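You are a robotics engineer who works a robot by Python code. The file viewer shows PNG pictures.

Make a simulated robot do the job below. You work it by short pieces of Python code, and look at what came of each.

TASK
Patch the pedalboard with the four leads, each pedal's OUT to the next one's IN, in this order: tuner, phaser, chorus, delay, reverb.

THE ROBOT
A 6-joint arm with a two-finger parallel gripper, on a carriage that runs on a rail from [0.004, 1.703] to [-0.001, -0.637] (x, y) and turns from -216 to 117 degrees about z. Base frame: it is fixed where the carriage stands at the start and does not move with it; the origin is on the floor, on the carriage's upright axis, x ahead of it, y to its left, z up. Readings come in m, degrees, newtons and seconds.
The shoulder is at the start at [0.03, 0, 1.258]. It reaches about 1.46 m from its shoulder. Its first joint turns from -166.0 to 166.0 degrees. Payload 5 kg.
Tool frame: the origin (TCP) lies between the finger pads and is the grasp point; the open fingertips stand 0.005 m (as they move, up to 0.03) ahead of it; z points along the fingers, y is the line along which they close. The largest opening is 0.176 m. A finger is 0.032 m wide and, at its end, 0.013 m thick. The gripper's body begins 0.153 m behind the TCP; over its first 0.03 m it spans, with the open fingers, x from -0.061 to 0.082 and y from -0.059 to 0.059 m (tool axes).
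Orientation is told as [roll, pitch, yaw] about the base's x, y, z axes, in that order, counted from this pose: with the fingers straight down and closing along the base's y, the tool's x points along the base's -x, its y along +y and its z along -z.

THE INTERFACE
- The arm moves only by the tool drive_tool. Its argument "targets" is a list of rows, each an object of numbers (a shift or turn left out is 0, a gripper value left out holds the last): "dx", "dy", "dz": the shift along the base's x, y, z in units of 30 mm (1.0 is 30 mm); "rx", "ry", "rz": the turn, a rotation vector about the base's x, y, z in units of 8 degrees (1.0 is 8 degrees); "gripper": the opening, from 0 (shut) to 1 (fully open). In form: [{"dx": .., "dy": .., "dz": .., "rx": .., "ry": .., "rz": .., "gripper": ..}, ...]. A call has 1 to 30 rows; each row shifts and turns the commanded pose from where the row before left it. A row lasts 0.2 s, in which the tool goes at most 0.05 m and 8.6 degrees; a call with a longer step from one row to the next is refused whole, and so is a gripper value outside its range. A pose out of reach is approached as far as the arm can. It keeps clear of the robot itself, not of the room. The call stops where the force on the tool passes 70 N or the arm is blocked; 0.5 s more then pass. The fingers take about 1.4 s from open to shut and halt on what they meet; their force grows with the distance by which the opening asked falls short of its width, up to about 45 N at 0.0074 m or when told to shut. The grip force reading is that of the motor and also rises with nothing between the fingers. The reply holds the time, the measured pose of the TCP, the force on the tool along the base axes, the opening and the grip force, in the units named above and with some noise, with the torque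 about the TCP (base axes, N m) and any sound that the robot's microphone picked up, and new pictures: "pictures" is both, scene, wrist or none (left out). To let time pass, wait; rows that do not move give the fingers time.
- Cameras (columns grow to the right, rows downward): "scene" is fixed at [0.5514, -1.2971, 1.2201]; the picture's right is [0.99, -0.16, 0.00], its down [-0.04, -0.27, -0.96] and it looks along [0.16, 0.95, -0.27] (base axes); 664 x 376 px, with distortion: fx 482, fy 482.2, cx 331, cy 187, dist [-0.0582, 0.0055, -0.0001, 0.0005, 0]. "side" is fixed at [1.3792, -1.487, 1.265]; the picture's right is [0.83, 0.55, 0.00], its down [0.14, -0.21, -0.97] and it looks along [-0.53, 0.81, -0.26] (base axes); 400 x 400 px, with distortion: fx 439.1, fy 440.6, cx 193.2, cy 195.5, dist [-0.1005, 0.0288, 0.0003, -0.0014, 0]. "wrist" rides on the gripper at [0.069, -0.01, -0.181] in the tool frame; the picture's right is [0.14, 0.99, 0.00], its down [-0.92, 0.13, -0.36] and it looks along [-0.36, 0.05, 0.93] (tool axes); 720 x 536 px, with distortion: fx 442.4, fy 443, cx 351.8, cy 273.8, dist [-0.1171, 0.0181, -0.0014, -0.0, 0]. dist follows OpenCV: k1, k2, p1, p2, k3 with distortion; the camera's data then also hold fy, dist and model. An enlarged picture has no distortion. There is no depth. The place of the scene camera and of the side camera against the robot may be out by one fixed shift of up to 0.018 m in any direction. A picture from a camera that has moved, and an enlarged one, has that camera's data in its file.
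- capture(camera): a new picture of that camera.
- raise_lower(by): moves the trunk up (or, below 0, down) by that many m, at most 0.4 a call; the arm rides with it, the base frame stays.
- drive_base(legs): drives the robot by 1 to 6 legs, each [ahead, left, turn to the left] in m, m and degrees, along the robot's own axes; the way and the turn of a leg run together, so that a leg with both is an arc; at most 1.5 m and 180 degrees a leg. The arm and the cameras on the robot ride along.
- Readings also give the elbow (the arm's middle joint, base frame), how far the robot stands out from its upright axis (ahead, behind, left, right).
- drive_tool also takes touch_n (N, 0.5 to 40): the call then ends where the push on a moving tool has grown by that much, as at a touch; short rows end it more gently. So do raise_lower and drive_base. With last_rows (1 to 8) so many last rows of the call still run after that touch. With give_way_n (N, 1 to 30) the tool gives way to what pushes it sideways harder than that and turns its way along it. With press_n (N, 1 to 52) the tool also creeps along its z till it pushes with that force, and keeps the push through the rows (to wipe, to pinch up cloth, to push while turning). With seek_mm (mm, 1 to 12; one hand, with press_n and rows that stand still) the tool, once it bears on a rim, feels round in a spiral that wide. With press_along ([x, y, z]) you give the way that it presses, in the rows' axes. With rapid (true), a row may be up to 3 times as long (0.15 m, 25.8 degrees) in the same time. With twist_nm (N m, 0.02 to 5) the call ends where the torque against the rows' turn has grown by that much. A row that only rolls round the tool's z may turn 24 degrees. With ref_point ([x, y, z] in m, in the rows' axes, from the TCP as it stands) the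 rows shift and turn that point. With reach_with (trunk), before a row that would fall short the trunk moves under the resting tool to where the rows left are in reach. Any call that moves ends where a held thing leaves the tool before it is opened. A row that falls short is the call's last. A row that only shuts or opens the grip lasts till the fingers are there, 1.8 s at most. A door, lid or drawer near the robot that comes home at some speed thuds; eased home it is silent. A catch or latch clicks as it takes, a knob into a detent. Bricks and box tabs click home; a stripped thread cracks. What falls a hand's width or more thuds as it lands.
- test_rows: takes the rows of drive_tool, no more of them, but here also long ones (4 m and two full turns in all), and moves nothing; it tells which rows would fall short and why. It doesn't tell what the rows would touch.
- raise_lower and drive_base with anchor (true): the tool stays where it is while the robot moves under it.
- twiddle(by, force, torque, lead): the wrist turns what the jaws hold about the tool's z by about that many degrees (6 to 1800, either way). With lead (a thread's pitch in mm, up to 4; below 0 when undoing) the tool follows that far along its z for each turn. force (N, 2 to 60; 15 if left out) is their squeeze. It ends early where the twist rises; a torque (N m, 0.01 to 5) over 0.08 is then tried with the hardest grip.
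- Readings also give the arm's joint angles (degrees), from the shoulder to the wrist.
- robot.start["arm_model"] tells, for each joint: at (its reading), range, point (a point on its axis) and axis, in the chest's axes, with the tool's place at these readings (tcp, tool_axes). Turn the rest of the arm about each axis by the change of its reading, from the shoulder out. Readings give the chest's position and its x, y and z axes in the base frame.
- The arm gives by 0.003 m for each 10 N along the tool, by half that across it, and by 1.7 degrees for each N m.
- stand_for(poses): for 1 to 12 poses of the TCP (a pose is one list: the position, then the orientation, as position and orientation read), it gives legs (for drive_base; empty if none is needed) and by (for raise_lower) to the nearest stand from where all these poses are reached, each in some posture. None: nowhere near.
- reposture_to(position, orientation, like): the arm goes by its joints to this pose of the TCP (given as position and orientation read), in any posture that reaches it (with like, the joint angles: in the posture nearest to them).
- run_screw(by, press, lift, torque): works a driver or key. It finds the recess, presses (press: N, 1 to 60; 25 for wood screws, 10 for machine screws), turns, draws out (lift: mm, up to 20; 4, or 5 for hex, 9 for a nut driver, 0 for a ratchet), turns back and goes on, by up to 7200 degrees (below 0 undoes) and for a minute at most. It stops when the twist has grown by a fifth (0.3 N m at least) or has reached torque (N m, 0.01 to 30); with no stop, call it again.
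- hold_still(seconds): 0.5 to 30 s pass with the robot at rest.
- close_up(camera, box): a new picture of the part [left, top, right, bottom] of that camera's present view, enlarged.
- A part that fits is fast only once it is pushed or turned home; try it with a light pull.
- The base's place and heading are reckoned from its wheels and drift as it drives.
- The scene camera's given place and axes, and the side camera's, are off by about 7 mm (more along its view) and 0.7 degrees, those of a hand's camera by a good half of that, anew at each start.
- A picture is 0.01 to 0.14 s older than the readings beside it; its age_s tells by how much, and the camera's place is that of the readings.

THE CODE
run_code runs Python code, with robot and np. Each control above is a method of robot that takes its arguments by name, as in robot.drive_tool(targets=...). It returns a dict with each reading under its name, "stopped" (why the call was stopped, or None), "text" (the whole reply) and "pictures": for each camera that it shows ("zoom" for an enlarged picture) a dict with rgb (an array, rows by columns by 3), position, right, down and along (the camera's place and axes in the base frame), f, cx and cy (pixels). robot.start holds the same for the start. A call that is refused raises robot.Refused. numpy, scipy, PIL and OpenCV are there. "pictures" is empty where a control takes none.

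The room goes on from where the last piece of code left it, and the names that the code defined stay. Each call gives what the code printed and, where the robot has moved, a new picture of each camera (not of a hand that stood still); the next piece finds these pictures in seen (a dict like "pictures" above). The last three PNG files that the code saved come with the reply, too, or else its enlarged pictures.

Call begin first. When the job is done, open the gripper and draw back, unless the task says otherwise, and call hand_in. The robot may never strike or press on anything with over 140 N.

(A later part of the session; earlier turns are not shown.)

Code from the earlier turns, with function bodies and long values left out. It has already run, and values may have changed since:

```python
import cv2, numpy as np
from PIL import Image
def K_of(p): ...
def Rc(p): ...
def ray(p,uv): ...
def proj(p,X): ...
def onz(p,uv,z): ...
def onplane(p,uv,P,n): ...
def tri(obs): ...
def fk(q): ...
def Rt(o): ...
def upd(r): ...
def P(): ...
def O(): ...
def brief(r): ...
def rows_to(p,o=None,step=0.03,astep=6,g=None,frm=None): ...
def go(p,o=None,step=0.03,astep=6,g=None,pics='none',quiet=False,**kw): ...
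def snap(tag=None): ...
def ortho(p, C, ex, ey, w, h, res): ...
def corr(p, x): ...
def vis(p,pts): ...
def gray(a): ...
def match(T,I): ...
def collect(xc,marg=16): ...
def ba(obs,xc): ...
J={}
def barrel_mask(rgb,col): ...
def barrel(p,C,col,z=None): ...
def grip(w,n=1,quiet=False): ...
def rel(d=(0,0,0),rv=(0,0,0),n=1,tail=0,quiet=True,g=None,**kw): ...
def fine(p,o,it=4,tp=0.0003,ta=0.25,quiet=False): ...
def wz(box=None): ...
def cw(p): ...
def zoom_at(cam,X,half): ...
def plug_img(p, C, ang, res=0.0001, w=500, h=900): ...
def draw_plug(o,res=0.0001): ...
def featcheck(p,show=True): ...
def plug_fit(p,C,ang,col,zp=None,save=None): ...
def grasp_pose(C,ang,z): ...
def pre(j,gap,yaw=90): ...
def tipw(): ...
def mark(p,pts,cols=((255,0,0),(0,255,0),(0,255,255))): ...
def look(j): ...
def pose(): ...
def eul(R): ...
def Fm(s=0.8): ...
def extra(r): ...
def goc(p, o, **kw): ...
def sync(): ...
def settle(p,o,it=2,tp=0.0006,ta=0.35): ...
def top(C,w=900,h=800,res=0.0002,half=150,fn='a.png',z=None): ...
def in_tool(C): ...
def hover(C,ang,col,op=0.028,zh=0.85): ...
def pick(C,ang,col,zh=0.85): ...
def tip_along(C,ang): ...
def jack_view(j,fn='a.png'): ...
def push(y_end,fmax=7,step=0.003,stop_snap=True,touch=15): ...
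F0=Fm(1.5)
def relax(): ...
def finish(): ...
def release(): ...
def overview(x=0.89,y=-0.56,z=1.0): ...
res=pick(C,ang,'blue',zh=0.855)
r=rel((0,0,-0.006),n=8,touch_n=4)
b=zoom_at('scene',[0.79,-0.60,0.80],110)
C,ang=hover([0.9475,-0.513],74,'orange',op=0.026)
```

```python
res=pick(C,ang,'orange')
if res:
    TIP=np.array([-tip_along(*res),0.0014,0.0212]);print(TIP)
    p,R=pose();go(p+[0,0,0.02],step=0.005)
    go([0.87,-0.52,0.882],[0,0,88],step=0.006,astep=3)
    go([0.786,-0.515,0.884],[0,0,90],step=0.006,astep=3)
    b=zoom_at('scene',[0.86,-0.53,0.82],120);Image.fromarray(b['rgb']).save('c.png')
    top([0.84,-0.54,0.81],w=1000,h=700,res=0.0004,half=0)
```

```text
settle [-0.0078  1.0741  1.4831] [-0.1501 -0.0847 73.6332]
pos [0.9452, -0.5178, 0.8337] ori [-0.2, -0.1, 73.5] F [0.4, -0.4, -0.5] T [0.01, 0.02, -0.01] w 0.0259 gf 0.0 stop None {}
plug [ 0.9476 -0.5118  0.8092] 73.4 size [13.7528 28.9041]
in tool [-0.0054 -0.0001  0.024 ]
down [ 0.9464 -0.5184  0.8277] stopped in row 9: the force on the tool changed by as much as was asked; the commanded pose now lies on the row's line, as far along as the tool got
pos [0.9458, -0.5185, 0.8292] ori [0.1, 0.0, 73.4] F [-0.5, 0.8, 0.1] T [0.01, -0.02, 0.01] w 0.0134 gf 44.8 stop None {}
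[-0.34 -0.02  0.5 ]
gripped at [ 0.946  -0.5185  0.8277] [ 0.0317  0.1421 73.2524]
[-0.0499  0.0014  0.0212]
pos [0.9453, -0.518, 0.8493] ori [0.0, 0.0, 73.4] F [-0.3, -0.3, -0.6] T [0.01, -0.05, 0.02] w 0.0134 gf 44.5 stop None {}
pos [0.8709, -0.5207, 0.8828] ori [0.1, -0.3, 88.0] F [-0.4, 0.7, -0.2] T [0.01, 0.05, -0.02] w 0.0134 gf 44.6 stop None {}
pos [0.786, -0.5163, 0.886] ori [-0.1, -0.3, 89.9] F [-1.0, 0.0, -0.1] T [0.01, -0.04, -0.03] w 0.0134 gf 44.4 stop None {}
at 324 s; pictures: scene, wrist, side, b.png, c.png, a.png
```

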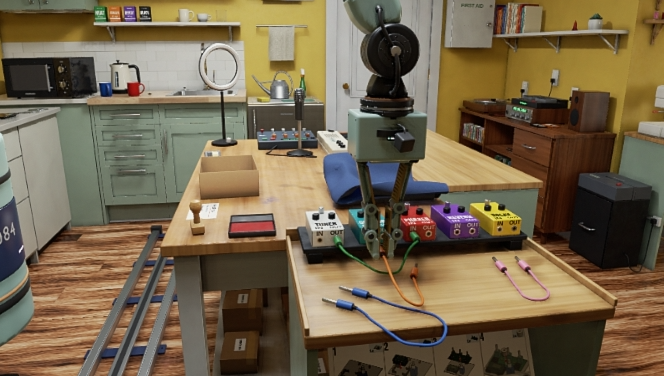

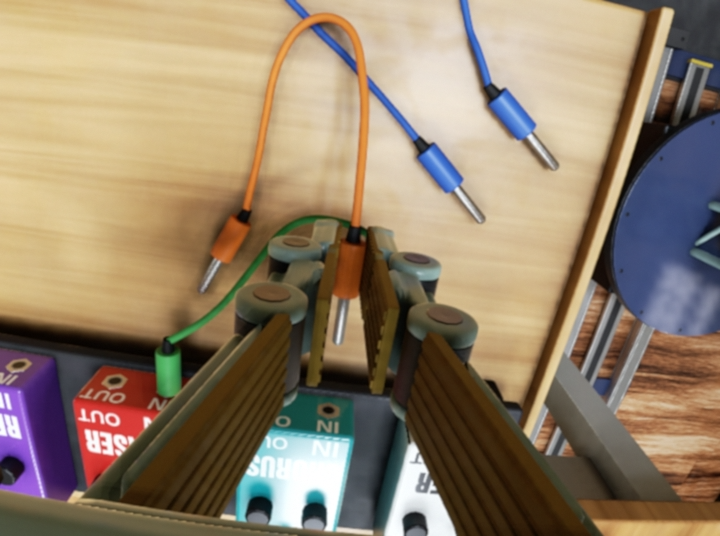

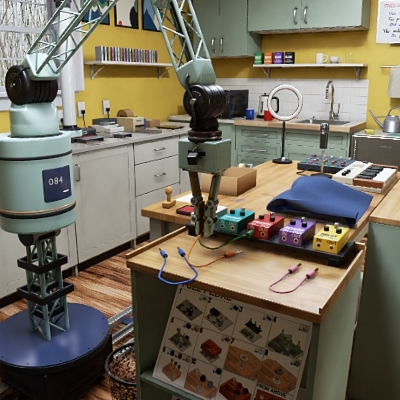

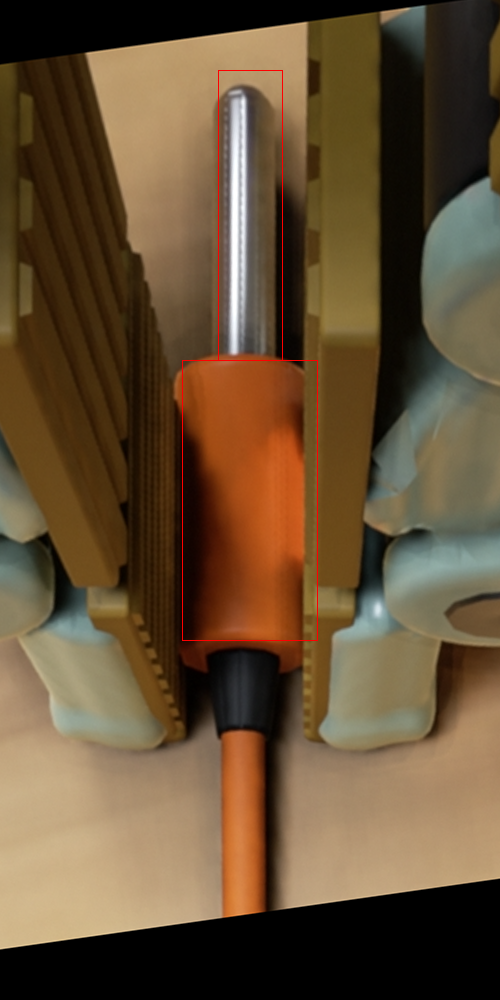

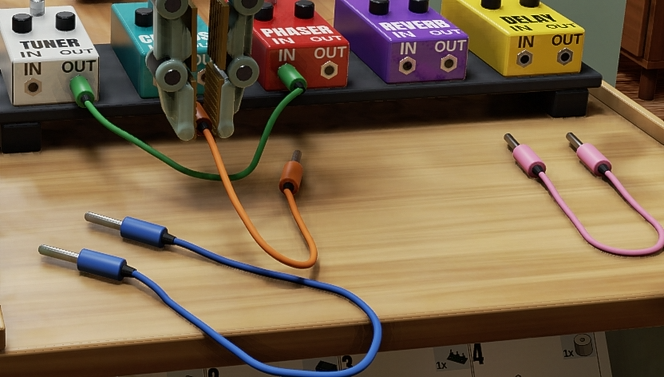

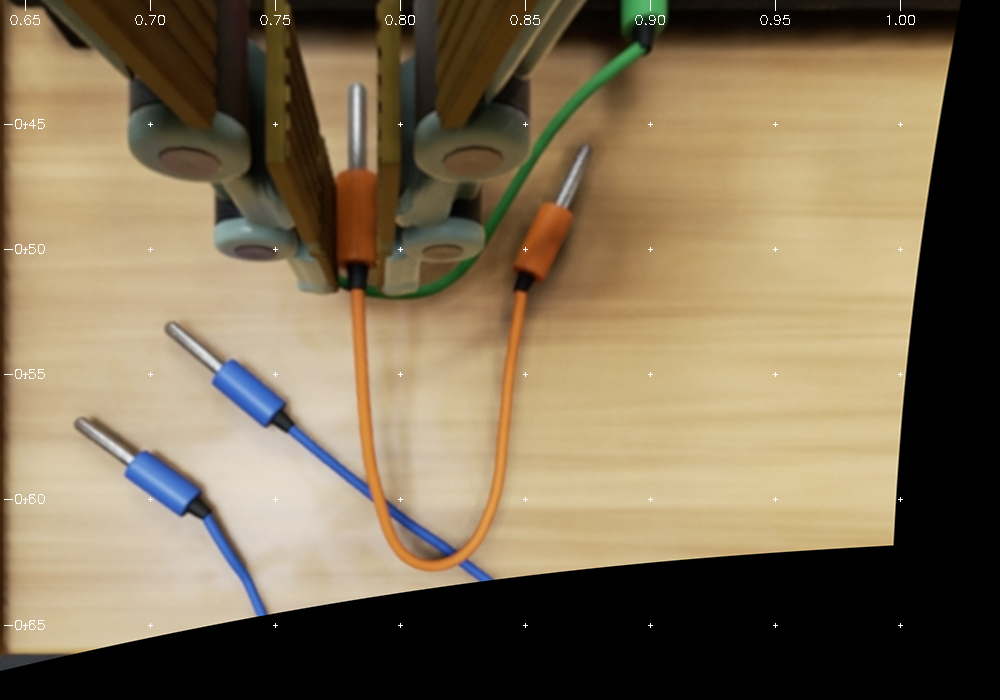

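```python
go([0.786,-0.515,0.888],[0,0,65],step=0.004,astep=2)
b=zoom_at('scene',[0.86,-0.53,0.82],120);Image.fromarray(b['rgb']).save('b.png')
go([0.780,-0.485,0.884],[0,0,65],step=0.003,astep=2,touch_n=6)
b=zoom_at('scene',[0.86,-0.53,0.82],120);Image.fromarray(b['rgb']).save('c.png')
top([0.84,-0.54,0.81],w=1000,h=700,res=0.0004,half=0)
```

```text
pos [0.7872, -0.5165, 0.8877] ori [0.0, -0.3, 65.0] F [-0.2, -1.2, 0.7] T [-0.03, 0.02, 0.0] w 0.0134 gf 44.3 stop None {}
pos [0.7813, -0.4872, 0.8825] ori [0.0, -0.2, 65.0] F [-0.9, -0.5, -0.1] T [0.0, -0.05, 0.01] w 0.0134 gf 44.7 stop None {}
at 330 s; pictures: scene, wrist, side, b.png, c.png, a.png
```

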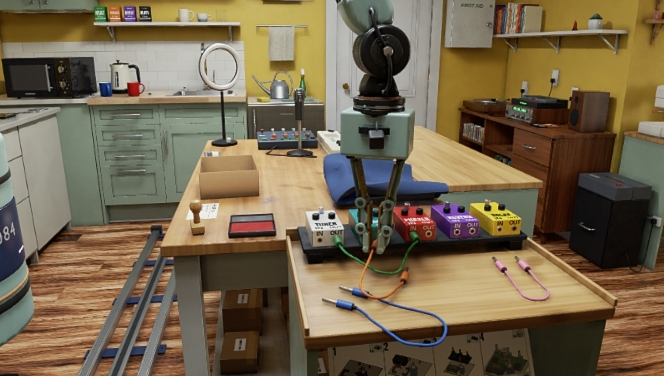

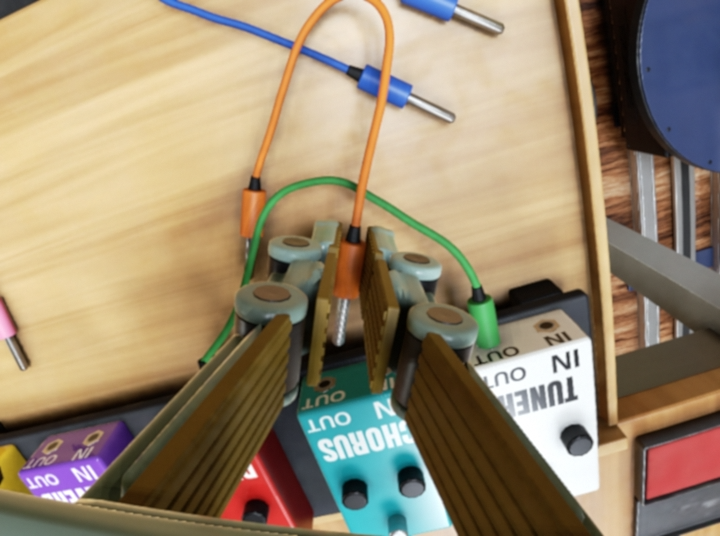

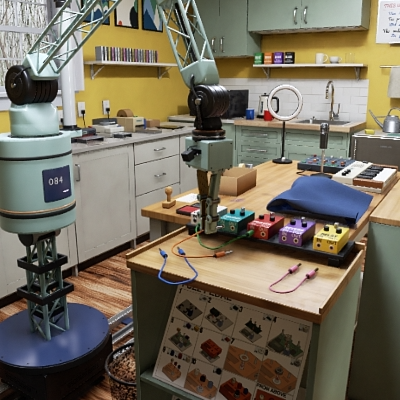

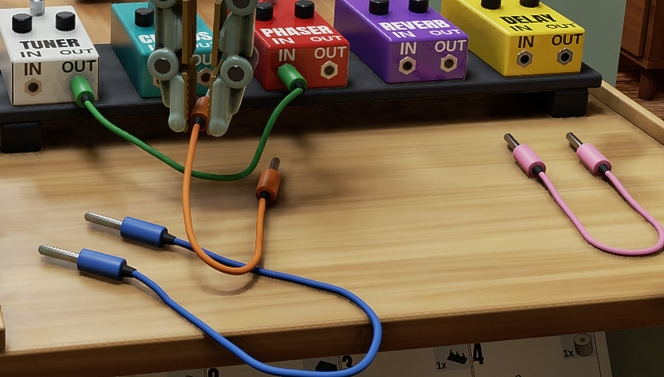

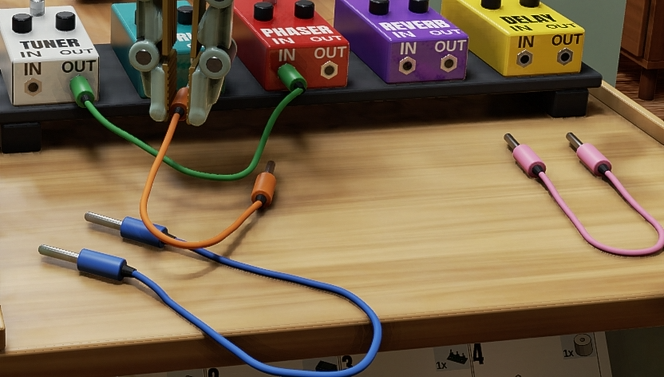

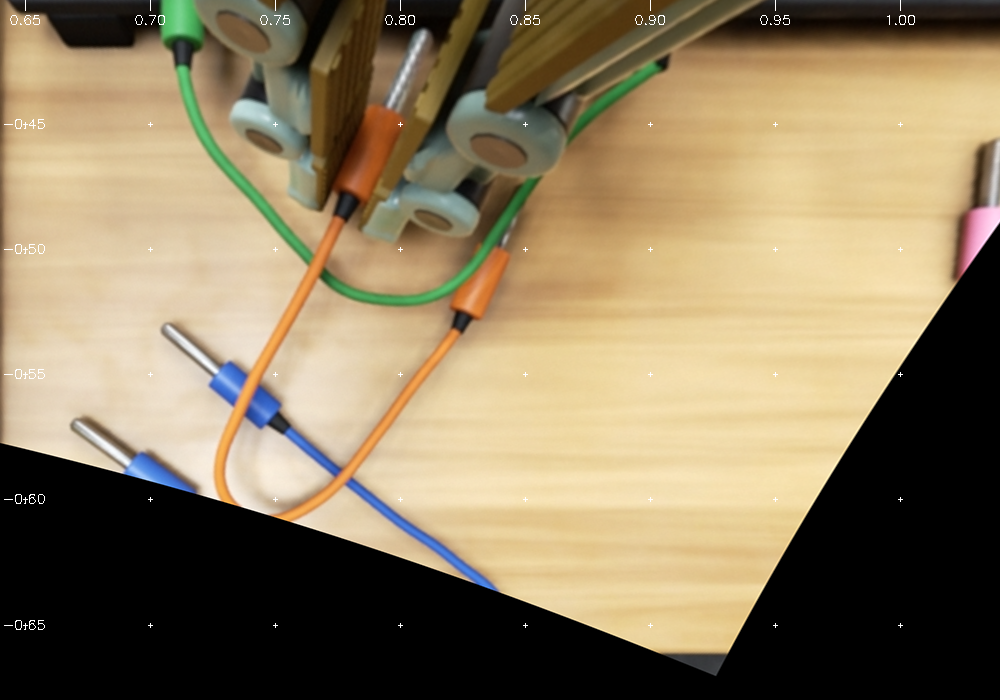

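```python
go([0.780,-0.468,0.876],[0,0,65],step=0.003,astep=2,touch_n=6)
b=zoom_at('scene',[0.86,-0.53,0.82],120);Image.fromarray(b['rgb']).save('b.png')
go(pre('choI',0.008)+[0,0,0.0],[0,0,90],step=0.002,astep=1.5,touch_n=6)
b=zoom_at('scene',[0.86,-0.53,0.82],120);Image.fromarray(b['rgb']).save('c.png')
top([0.84,-0.54,0.81],w=1000,h=700,res=0.0004,half=0)
```

```text
pos [0.7816, -0.4683, 0.8771] ori [0.1, -0.2, 65.0] F [0.6, 0.1, -0.7] T [-0.03, -0.02, -0.02] w 0.0134 gf 44.5 stop None {}
pos [0.7866, -0.4726, 0.8735] ori [0.3, -0.3, 90.1] F [-0.5, -0.5, -0.1] T [-0.01, 0.08, 0.03] w 0.0134 gf 44.1 stop None {}
at 336 s; pictures: scene, wrist, side, b.png, c.png, a.png
```

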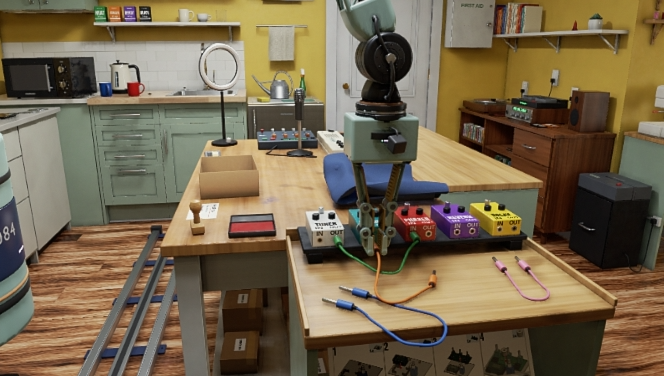

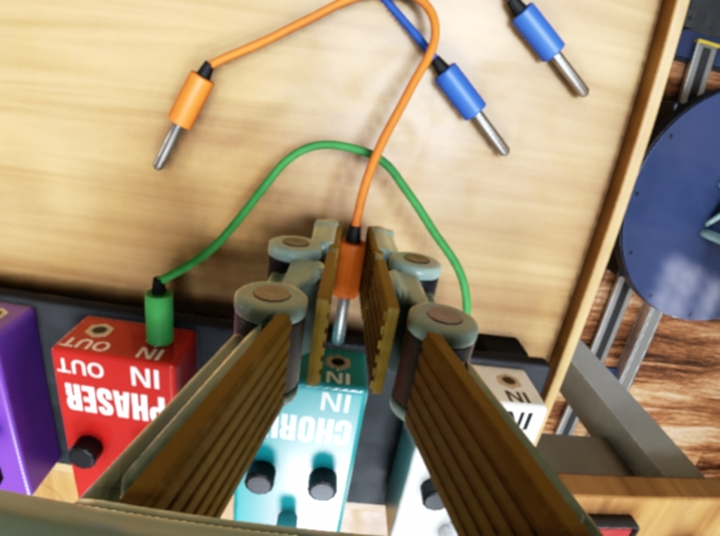

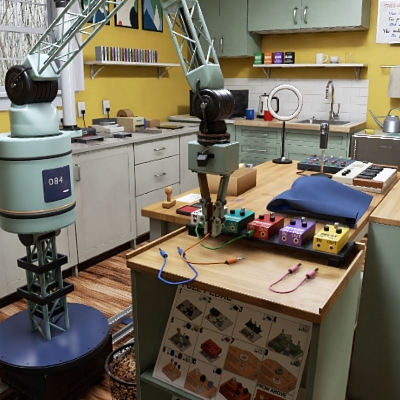

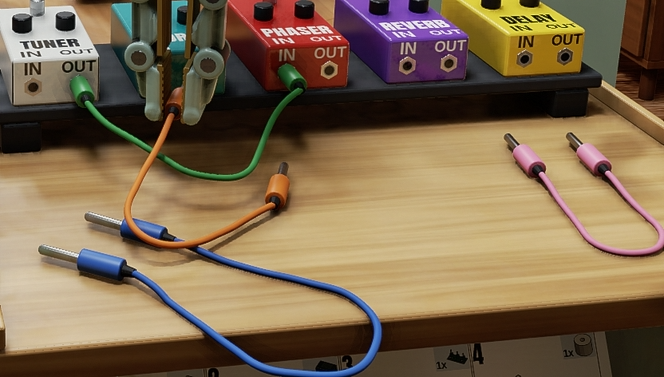

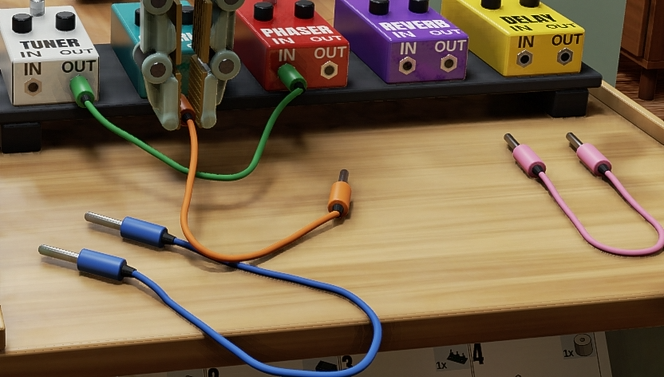

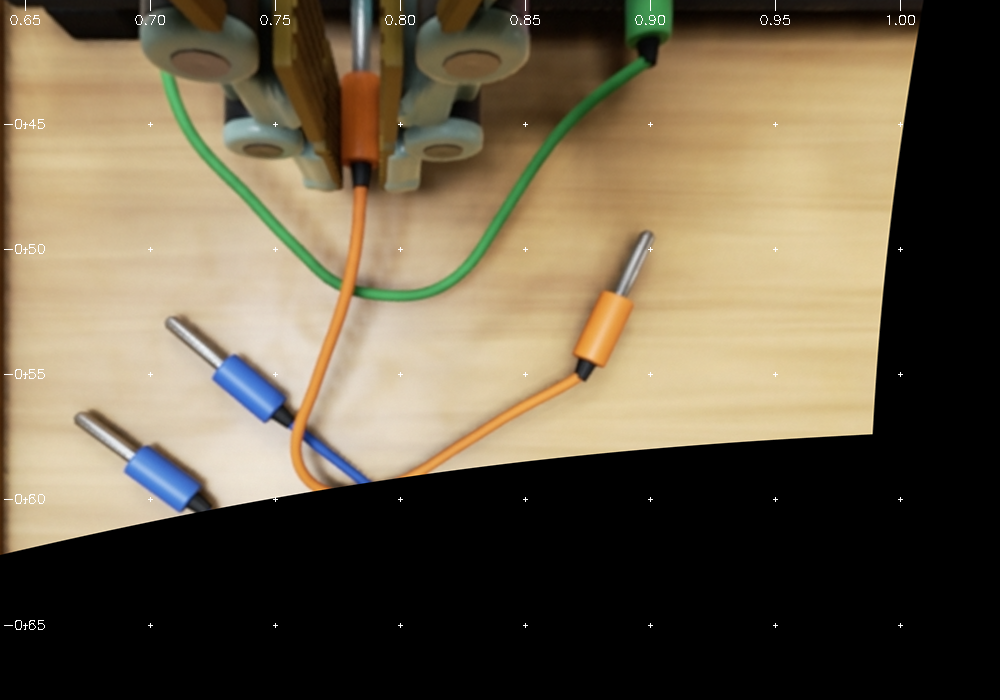

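```python
settle(pre('choI',0.005),[0,0,90],it=1)
err=jack_view('choI')
```

```text
settle [ 0.0471 -3.4045 -1.3507] [-0.2129  0.3314 89.9346]
pose [ 0.7856 -0.4715  0.8719] [-0.1917  0.3055 89.9116] jack app-model [-0.02   -1.2856  0.    ] tip-jack [ 0.0773 -7.4558 -1.6818]
at 337 s; pictures: scene, wrist, side, a.png
```

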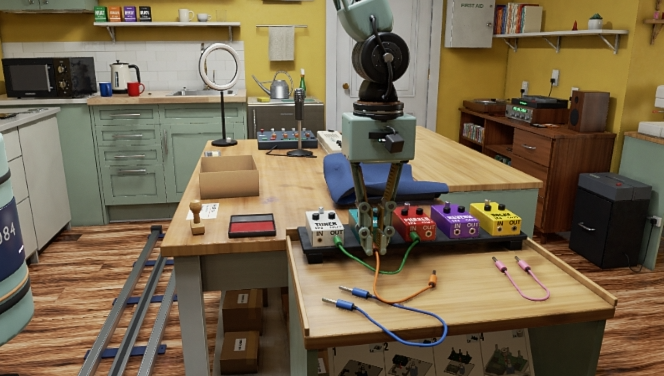

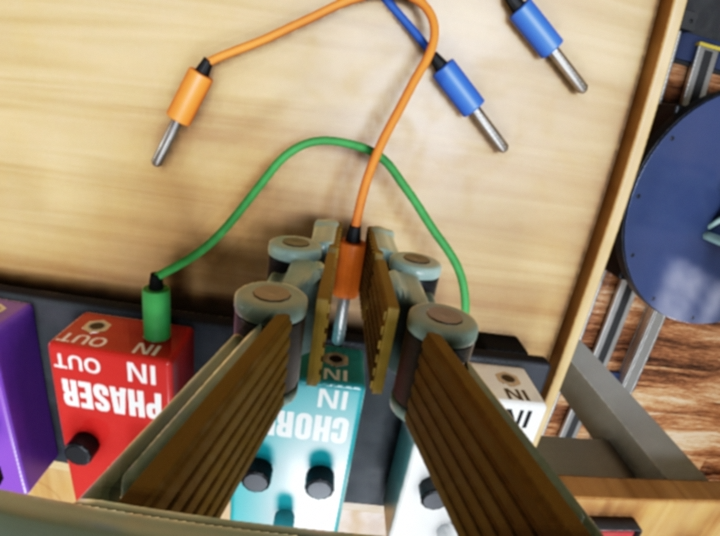

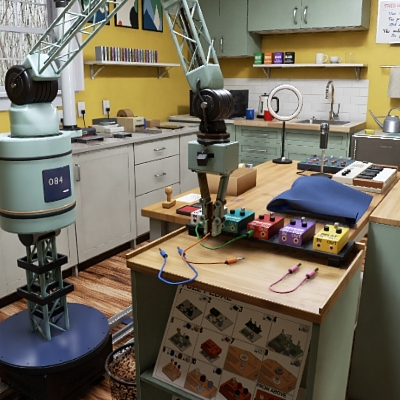

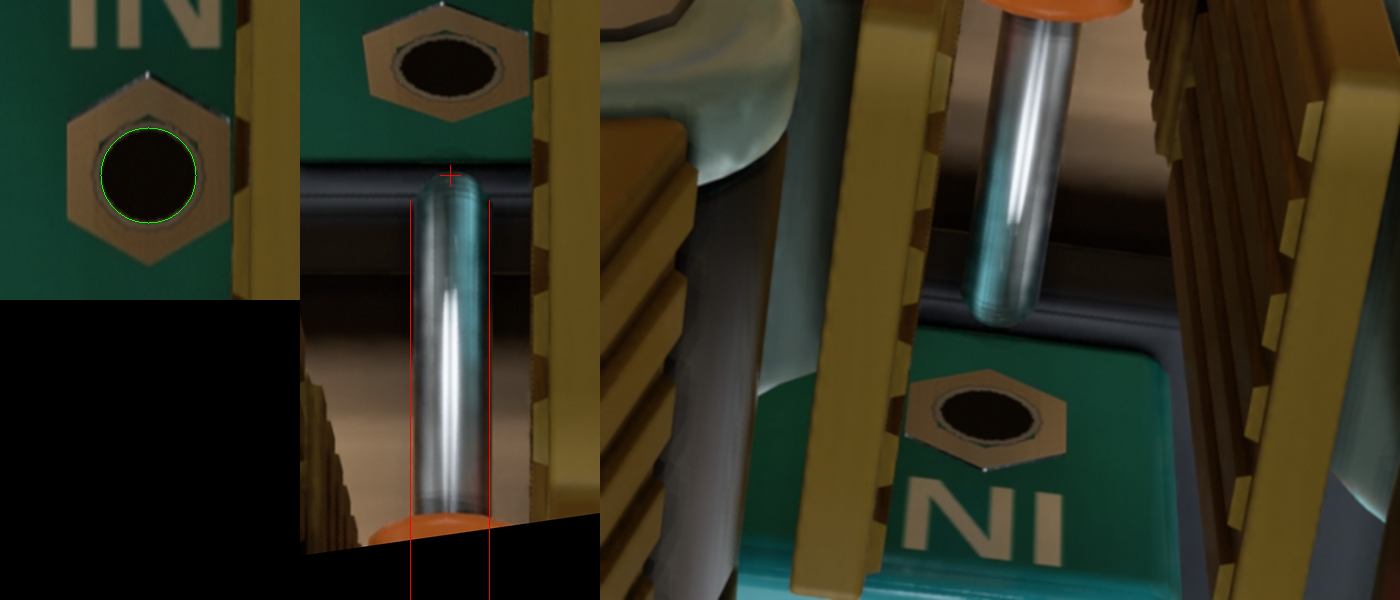

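```python
def insert(j,dx=0,dz=0,dy=0.003):
    global F0
    F0=Fm(1.5)
    rel((dx,dy,dz),n=2,tail=1,touch_n=6)
    yj=J[j][1]+0.0018
    s,f=push(yj+TIP[0]+0.009,fmax=6,touch=8)
    if f[1]<=-6: print('blocked early');return False
    s,f=push(yj+TIP[0]+0.033,fmax=15)
    print('snap',s)
    if s: finish()
    return s
ok=insert('choI',dz=0.0007)
a,b,c=look('choI')
```

```text
[ 0.7859 -0.4638  0.8735] [ 0.39 -0.2  -0.4 ] [0.03, 0.0, -0.02] []
[ 0.7848 -0.4622  0.8722] [0.26 0.17 0.12] [0.01, -0.01, -0.04] []
[ 0.7849 -0.4591  0.8738] [-0.18 -0.63  0.22] [0.02, 0.01, 0.0] []
[ 0.7857 -0.4563  0.8737] [-0.23 -0.42  0.08] [-0.01, 0.0, 0.03] []
[ 0.7847 -0.4529  0.8746] [-1.55 -0.49  0.47] [0.0, 0.03, 0.03] []
[ 0.7853 -0.452   0.8736] [-1.12 -1.89  0.26] [-0.03, 0.01, 0.04] []
[ 0.7851 -0.4494  0.874 ] [ 1.04 -4.87 -0.07] [-0.08, -0.03, -0.06] []
[ 0.7842 -0.4455  0.8741] [ 1.58 -2.38 -0.23] [-0.06, -0.01, -0.05] []
[ 0.7849 -0.444   0.8741] [ 0.23 -5.45  0.57] [-0.13, -0.01, -0.02] []
[ 0.7854 -0.443   0.875 ] [  1.17 -10.51   0.77] [-0.19, 0.0, -0.08] []
[ 0.7862 -0.4382  0.8739] [ 1.07 -9.03  0.14] [-0.2, -0.01, 0.02] []
[ 0.7852 -0.4354  0.8736] [-0.02 -9.24 -0.13] [-0.16, 0.0, 0.02] []
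[ 0.7858 -0.4333  0.875 ] [-0.7  -9.19  0.71] [-0.17, 0.01, 0.0] ['heard: snap']
snap True
seat [ 0.7857 -0.4317  0.8734] [-0.1  -9.59  0.49] []
seat [ 0.785  -0.4323  0.8738] [ -0.27 -11.07   0.54] []
seat [ 0.785  -0.4323  0.8738] [ -0.23 -13.75   0.59] []
pull [ 0.7851 -0.4311  0.8734] [0.66 2.87 0.05] []
reseat [ 0.7846 -0.43    0.8745] [-0.57 -7.45  0.32] []
relaxed [ 0.46 -1.   -0.12] [ 0.7849 -0.4308  0.8743]
at 378 s; pictures: scene, wrist, side, a.png, b.png, c.png
```

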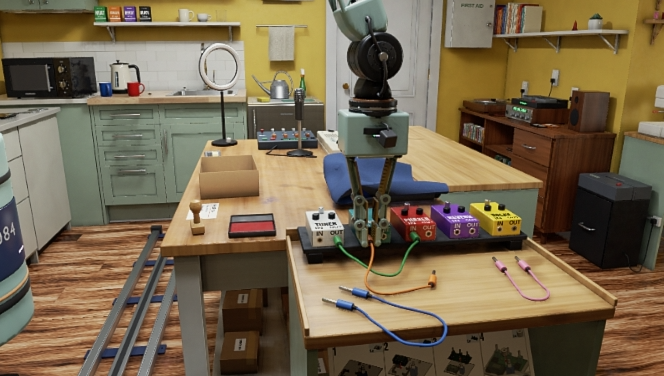

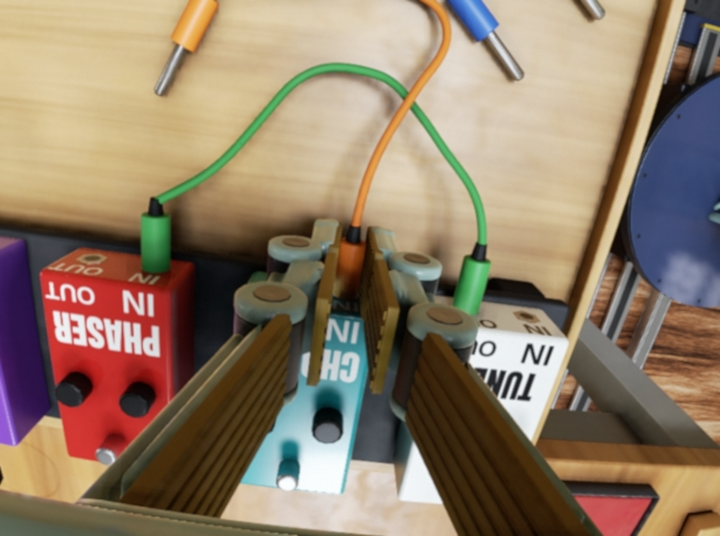

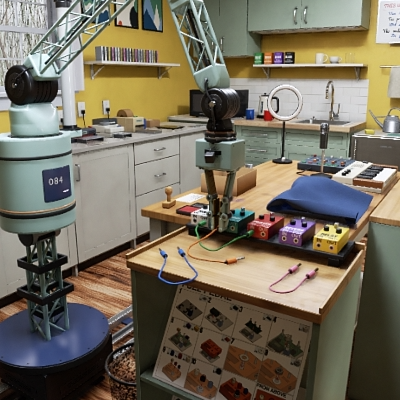

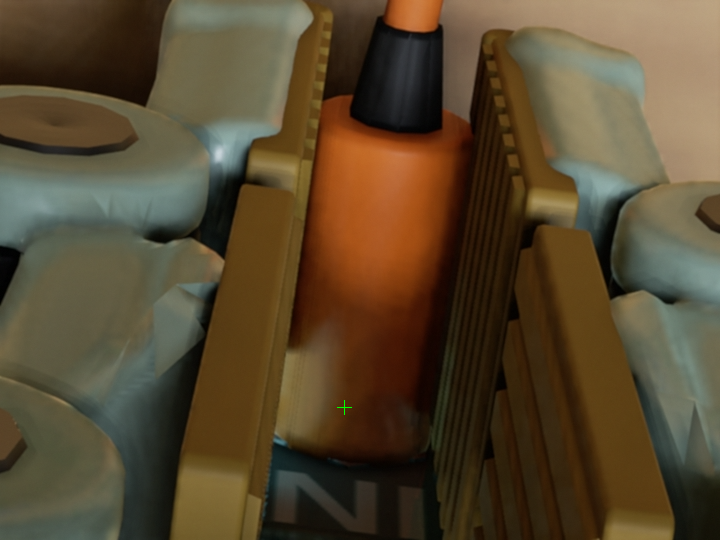

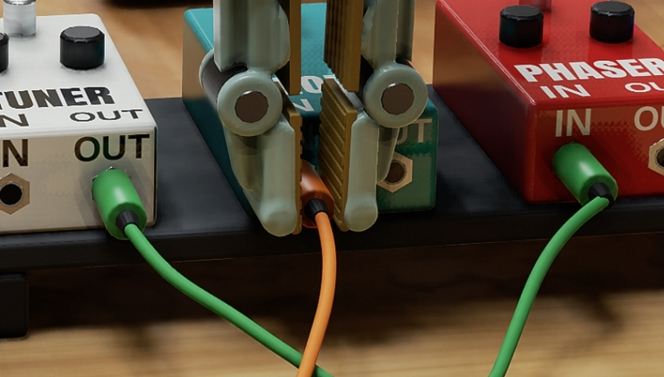

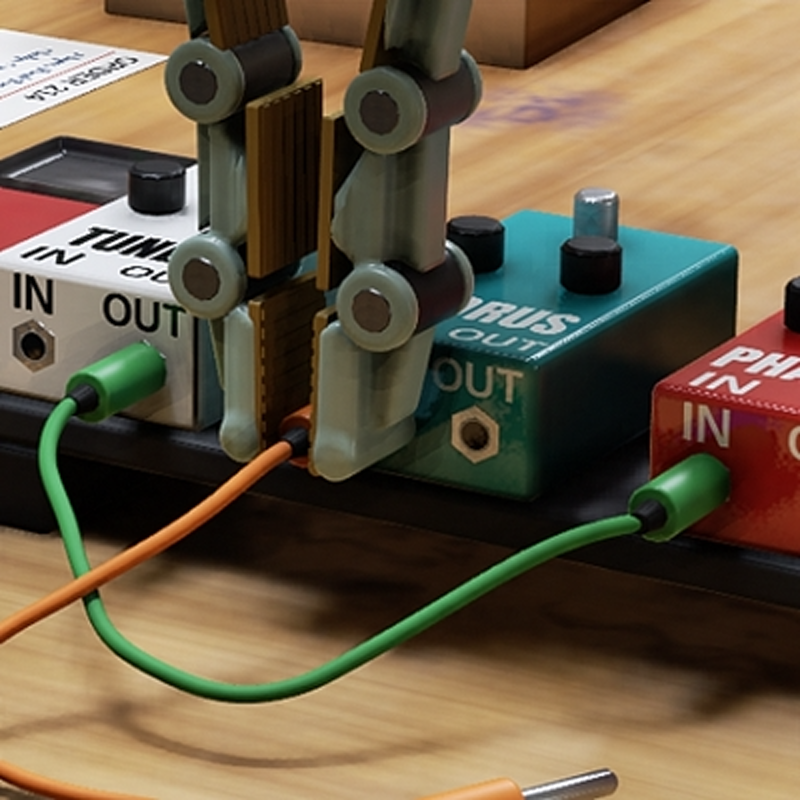

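```python
release()
goc([0.878,-0.535,0.89],[0,0,68],quiet=True,step=0.015)
BACK=0.0055
C,ang=hover([0.882,-0.531],64,'orange',op=0.026,zh=0.855)
```

```text
pos [0.7858, -0.4336, 0.9294] ori [-0.2, 0.2, 89.9] F [0.2, -0.7, 0.3] T [0.01, 0.05, -0.01] w 0.0192 gf 0.1 stop None {}
plug [ 0.881  -0.5322  0.8092] 64.6 size [13.9157 28.9145]
at 386 s; pictures: scene, wrist, side, b.png, a.png
```

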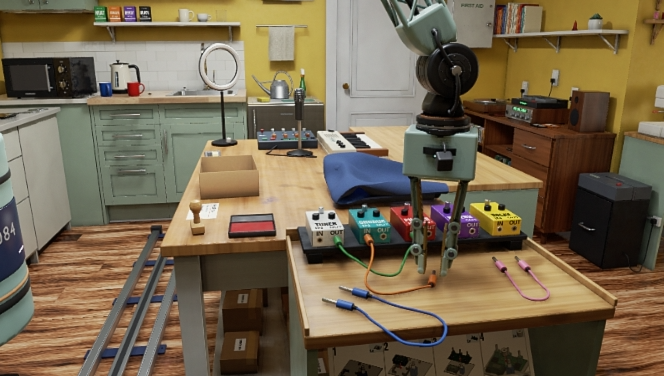

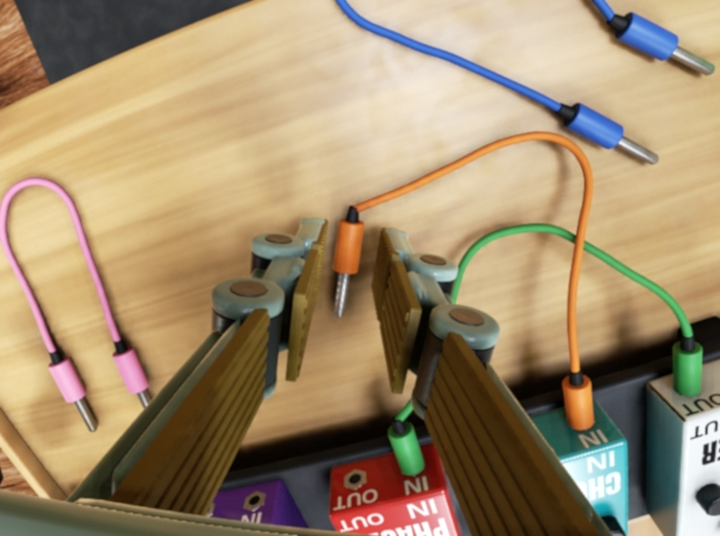

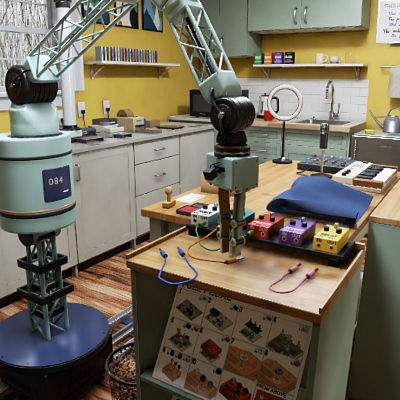

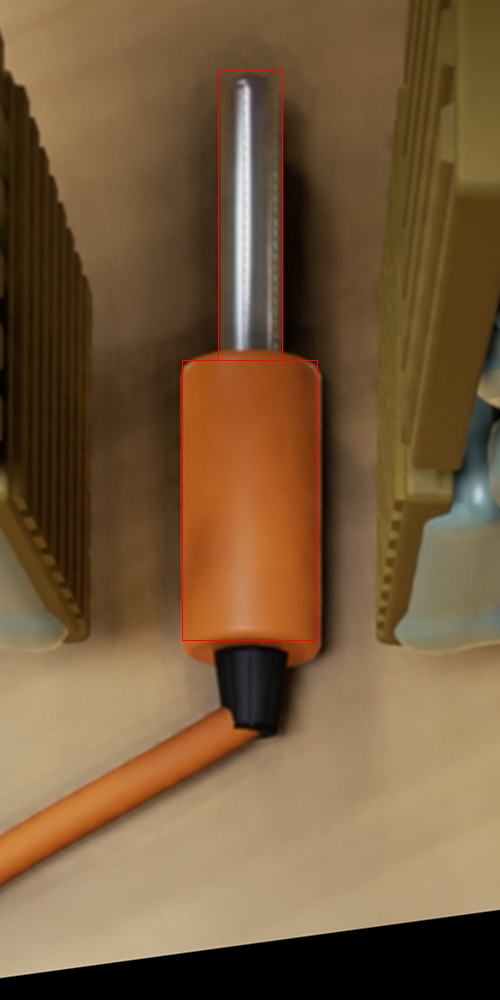

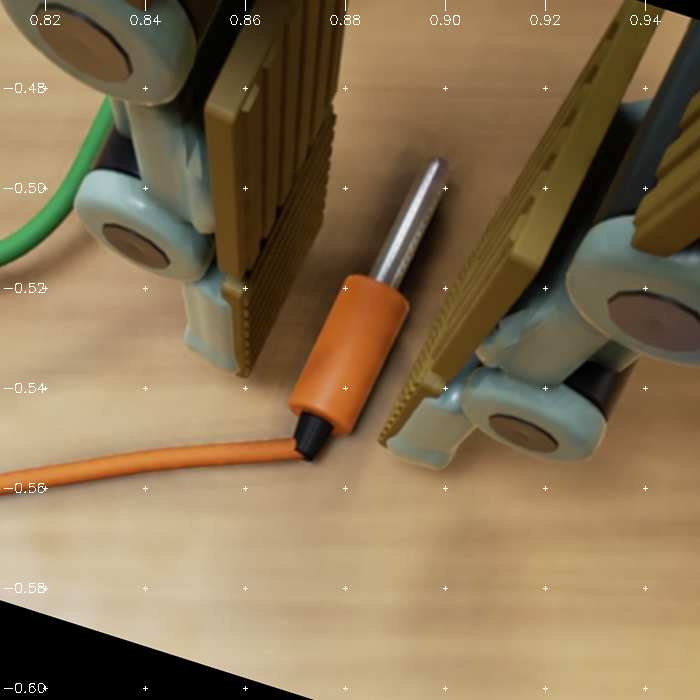

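```python
res=pick(C,ang,'orange')
if res:
    TIP=np.array([-tip_along(*res),0.0014,0.0212]);print(TIP)
    p,R=pose();go(p+[0.005,0,0.02],step=0.005)
    go(pre('phaO',0.035),[0,0,90],step=0.006,astep=3)
    go(pre('phaO',0.006),[0,0,90],step=0.003,touch_n=5)
    print(pose()[0],eul(pose()[1]))
    err=jack_view('phaO')
```

```text
settle [ 0.5545 -0.4777 -1.0254] [-0.1824 -0.2439 64.6741]
pos [0.8784, -0.5367, 0.832] ori [-0.1, 0.2, 64.8] F [-0.1, 0.3, 0.2] T [-0.01, 0.02, 0.0] w 0.026 gf 0.0 stop None {}
plug [ 0.8812 -0.5323  0.8092] 64.8 size [13.7517 29.1053]
in tool [-0.0055 -0.0002  0.0233]
down [ 0.8787 -0.5366  0.828 ] stopped in row 6: the force on the tool changed by as much as was asked; the commanded pose now lies on the row's line, as far along as the tool got
pos [0.8779, -0.5363, 0.8292] ori [-0.1, 0.2, 64.8] F [-0.7, -0.1, 0.3] T [0.03, 0.02, -0.02] w 0.0138 gf 44.2 stop None {}
[ 0.21 -0.31  0.23]
gripped at [ 0.8791 -0.5366  0.828 ] [-0.0893  0.2182 64.677 ]
[-0.0479  0.0014  0.0212]
pos [0.8834, -0.5379, 0.8498] ori [-0.1, 0.3, 64.8] F [0.3, 0.9, 0.5] T [0.03, -0.01, 0.01] w 0.0138 gf 44.4 stop None {}
pos [0.9158, -0.4953, 0.8751] ori [0.2, -0.4, 89.6] F [0.5, 0.2, 0.7] T [-0.03, 0.05, 0.0] w 0.0138 gf 44.5 stop None {}
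pos [0.9156, -0.4668, 0.8767] ori [0.2, 0.2, 90.1] F [-0.4, 0.3, 0.0] T [0.01, 0.0, -0.02] w 0.0138 gf 44.6 stop None {}
[ 0.9157 -0.4659  0.8745] [ 0.3195  0.1624 90.1173]
pose [ 0.9157 -0.4662  0.8743] [ 0.3031  0.1148 90.1112] jack app-model [-0.2046  0.8855  0.    ] tip-jack [-0.7148 -6.1774  0.9159]
at 401 s; pictures: scene, wrist, side, b.png, a.png
```

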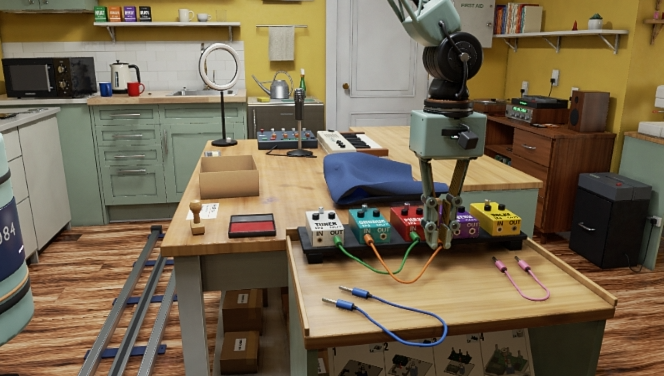

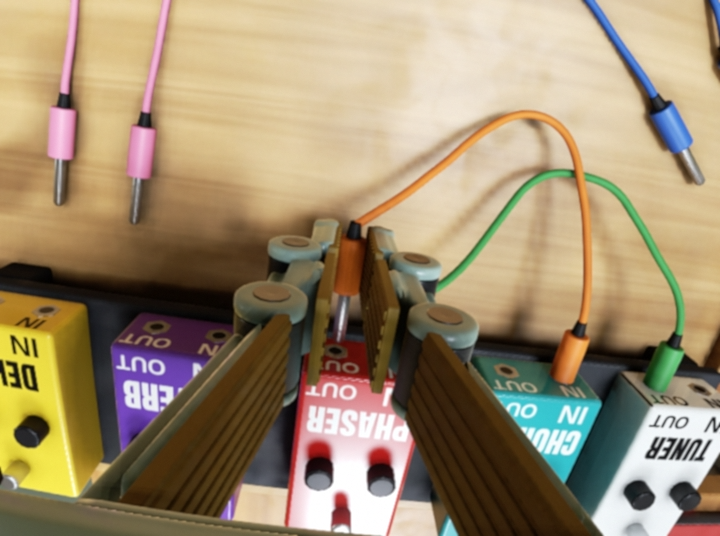

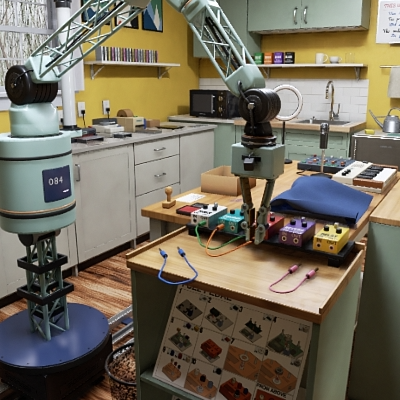

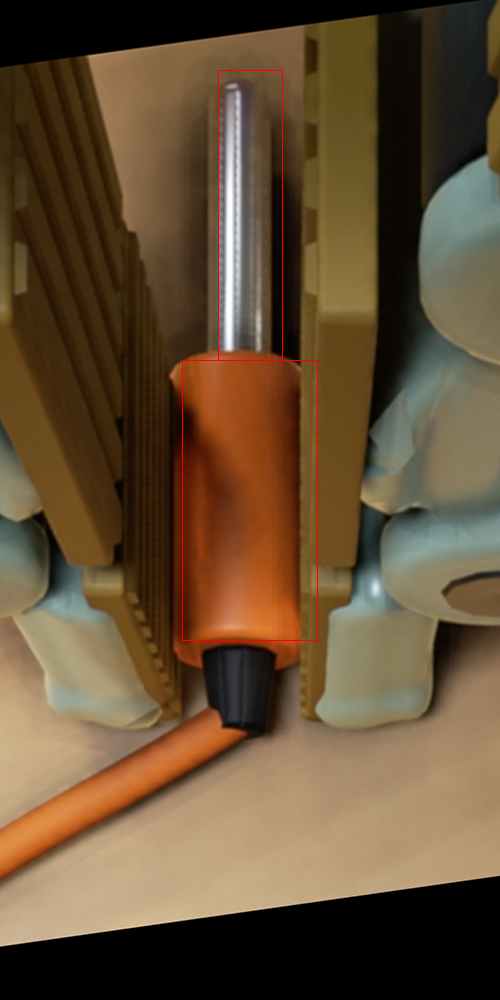

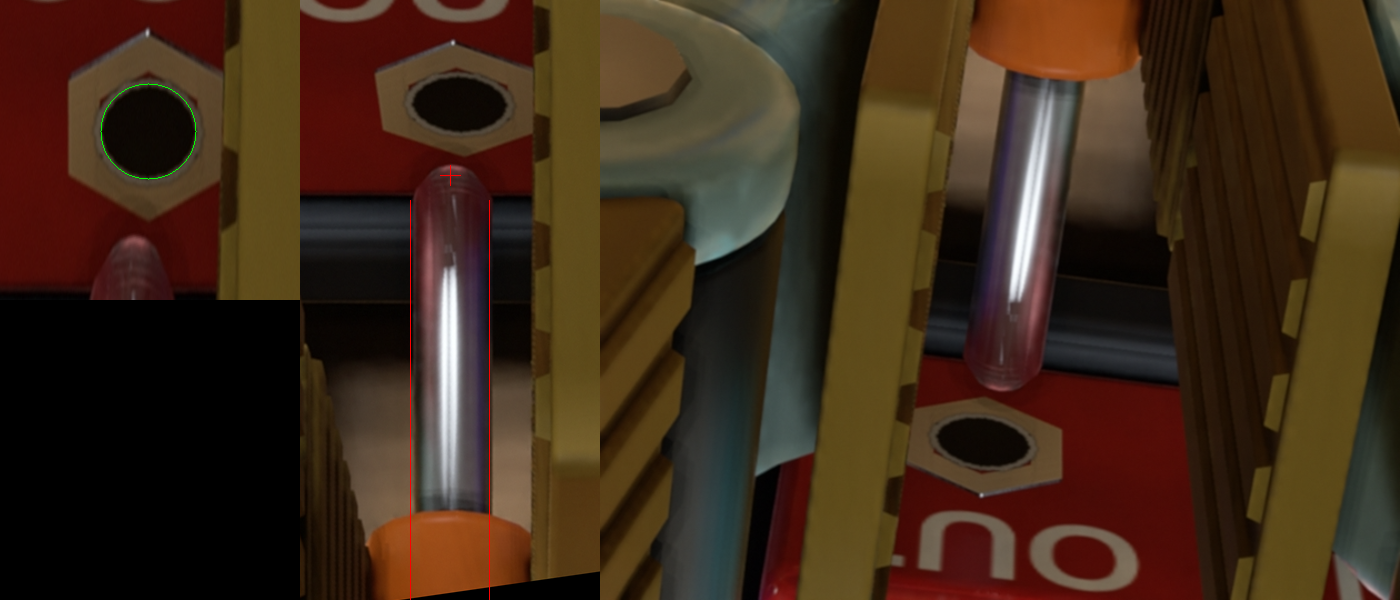

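```python
ok=insert('phaO',dx=0.0005,dz=-0.0008,dy=0.002)
a,b,c=look('phaO')
```

```text
[ 0.9177 -0.4625  0.8735] [-0.09 -0.11 -0.22] [0.01, 0.03, 0.01] []
[ 0.9164 -0.4583  0.8729] [-0.32 -0.15 -0.11] [0.04, 0.0, 0.05] []
[ 0.9162 -0.4566  0.8746] [-0.01  0.1  -0.52] [-0.03, 0.0, -0.01] []
[ 0.9169 -0.4539  0.8731] [-0.41 -0.07 -0.24] [0.0, -0.01, -0.01] []
[ 0.9168 -0.4509  0.8734] [-0.03 -1.36  0.22] [-0.02, 0.01, 0.0] []
[ 0.9157 -0.4483  0.8743] [-0.59 -2.19  0.04] [-0.07, 0.04, 0.04] []
[ 0.9171 -0.4464  0.8738] [-1.31 -2.67 -0.22] [-0.03, -0.03, 0.06] []
[ 0.9172 -0.4437  0.8732] [ 1.07 -2.96  0.05] [-0.07, -0.04, -0.04] []
[ 0.9165 -0.4424  0.8732] [-0.58 -6.52 -0.31] [-0.16, 0.02, 0.06] []
[ 0.9166 -0.4408  0.8737] [ -0.25 -11.59   0.35] [-0.23, 0.02, -0.03] []
[ 0.9168 -0.4352  0.8737] [-1.9  -8.75  0.17] [-0.2, 0.04, 0.07] []
[ 0.9149 -0.4337  0.8729] [-1.26 -8.83  0.05] [-0.17, 0.05, 0.08] []
[ 0.9156 -0.4311  0.8733] [ 0.12 -8.86 -0.05] [-0.15, -0.01, 0.0] ['heard: snap']
snap True
seat [ 0.9162 -0.4307  0.874 ] [  0.39 -10.07  -0.14] []
seat [ 0.9162 -0.4306  0.8741] [  0.65 -11.62   0.05] []
seat [ 0.9162 -0.4308  0.8737] [  0.48 -15.88  -0.19] []
pull [ 0.9161 -0.4302  0.8743] [ 0.46  3.18 -0.58] []
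reseat [ 0.9169 -0.4301  0.8737] [ 1.96 -3.07  0.29] []
relaxed [ 0.22 -0.75 -0.06] [ 0.9159 -0.43    0.8749]
at 446 s; pictures: scene, wrist, side, a.png, b.png, c.png
```

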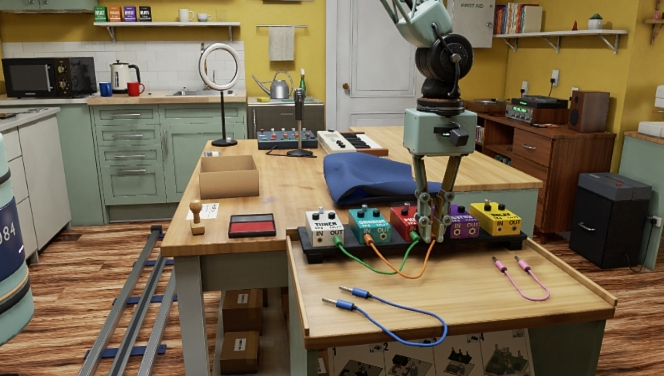

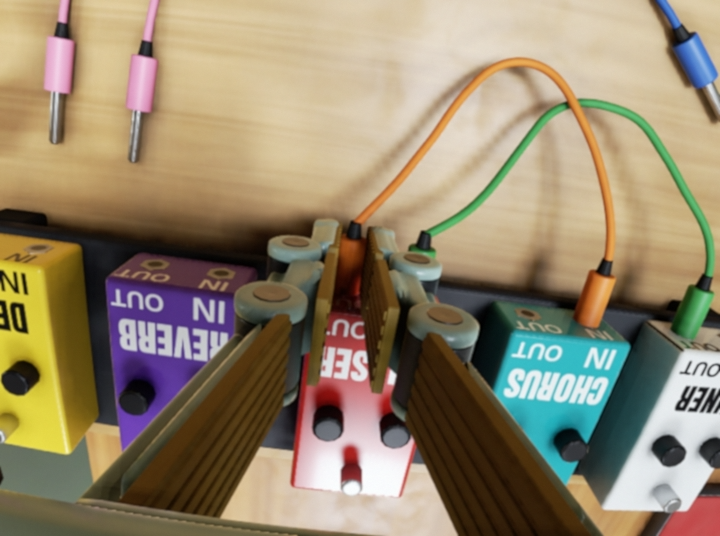

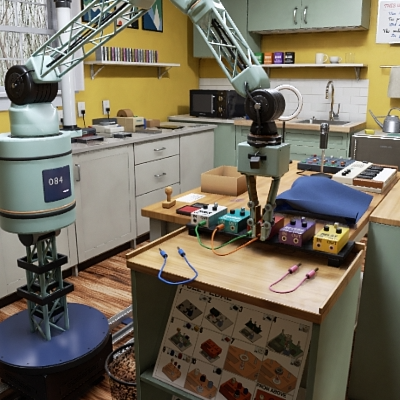

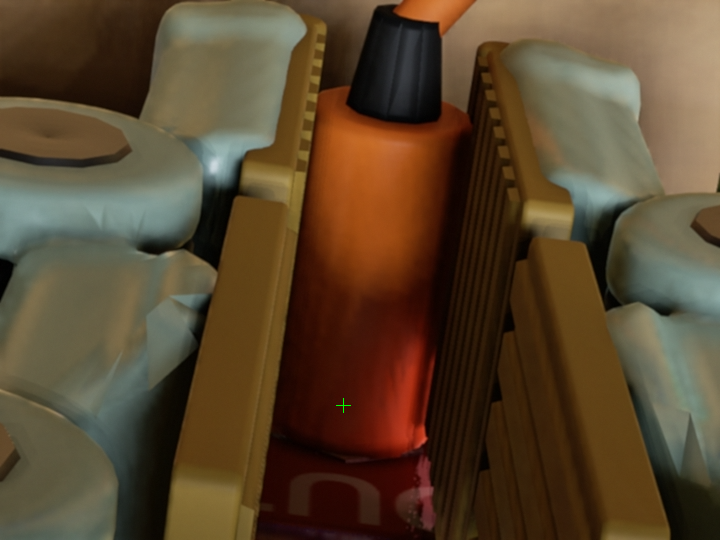

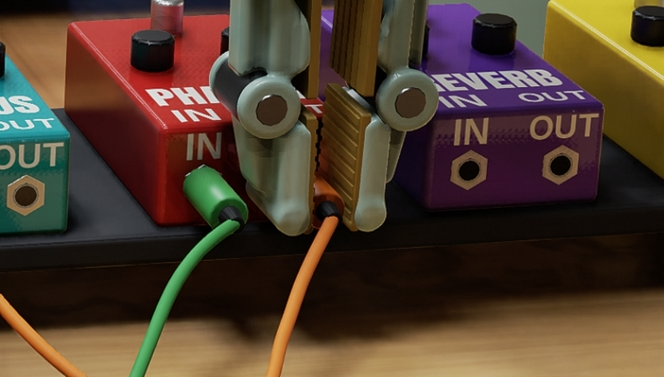

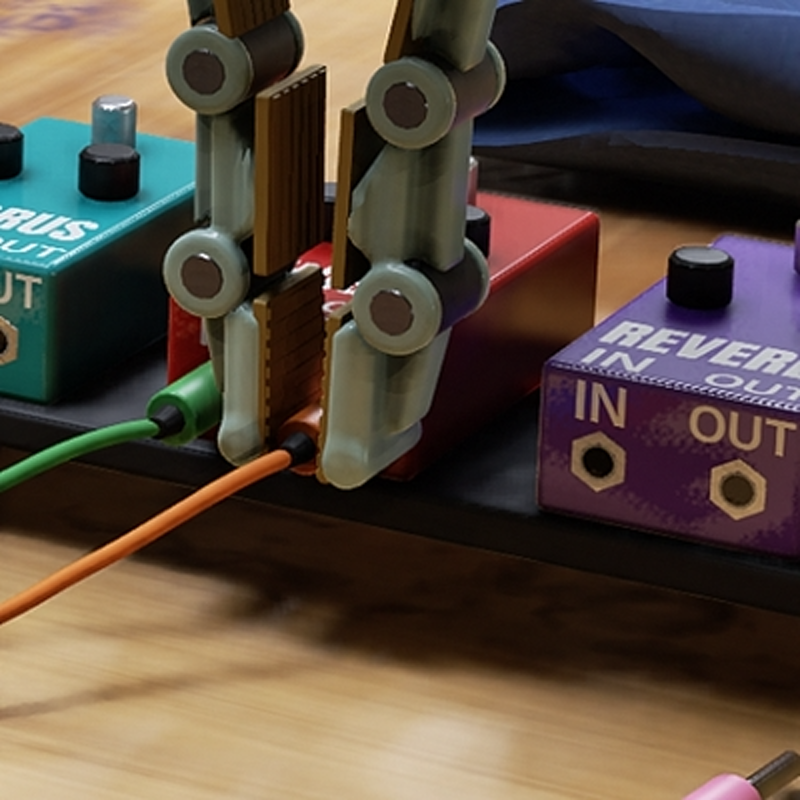

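```python
release();overview(z=1.03)
```

```text
pos [0.9169, -0.4303, 0.9284] ori [0.1, -0.1, 89.8] F [-0.4, -0.2, 0.4] T [0.02, -0.02, -0.04] w 0.019 gf 0.1 stop None {}
at 453 s; pictures: scene, wrist, side, a.png, b.png
```

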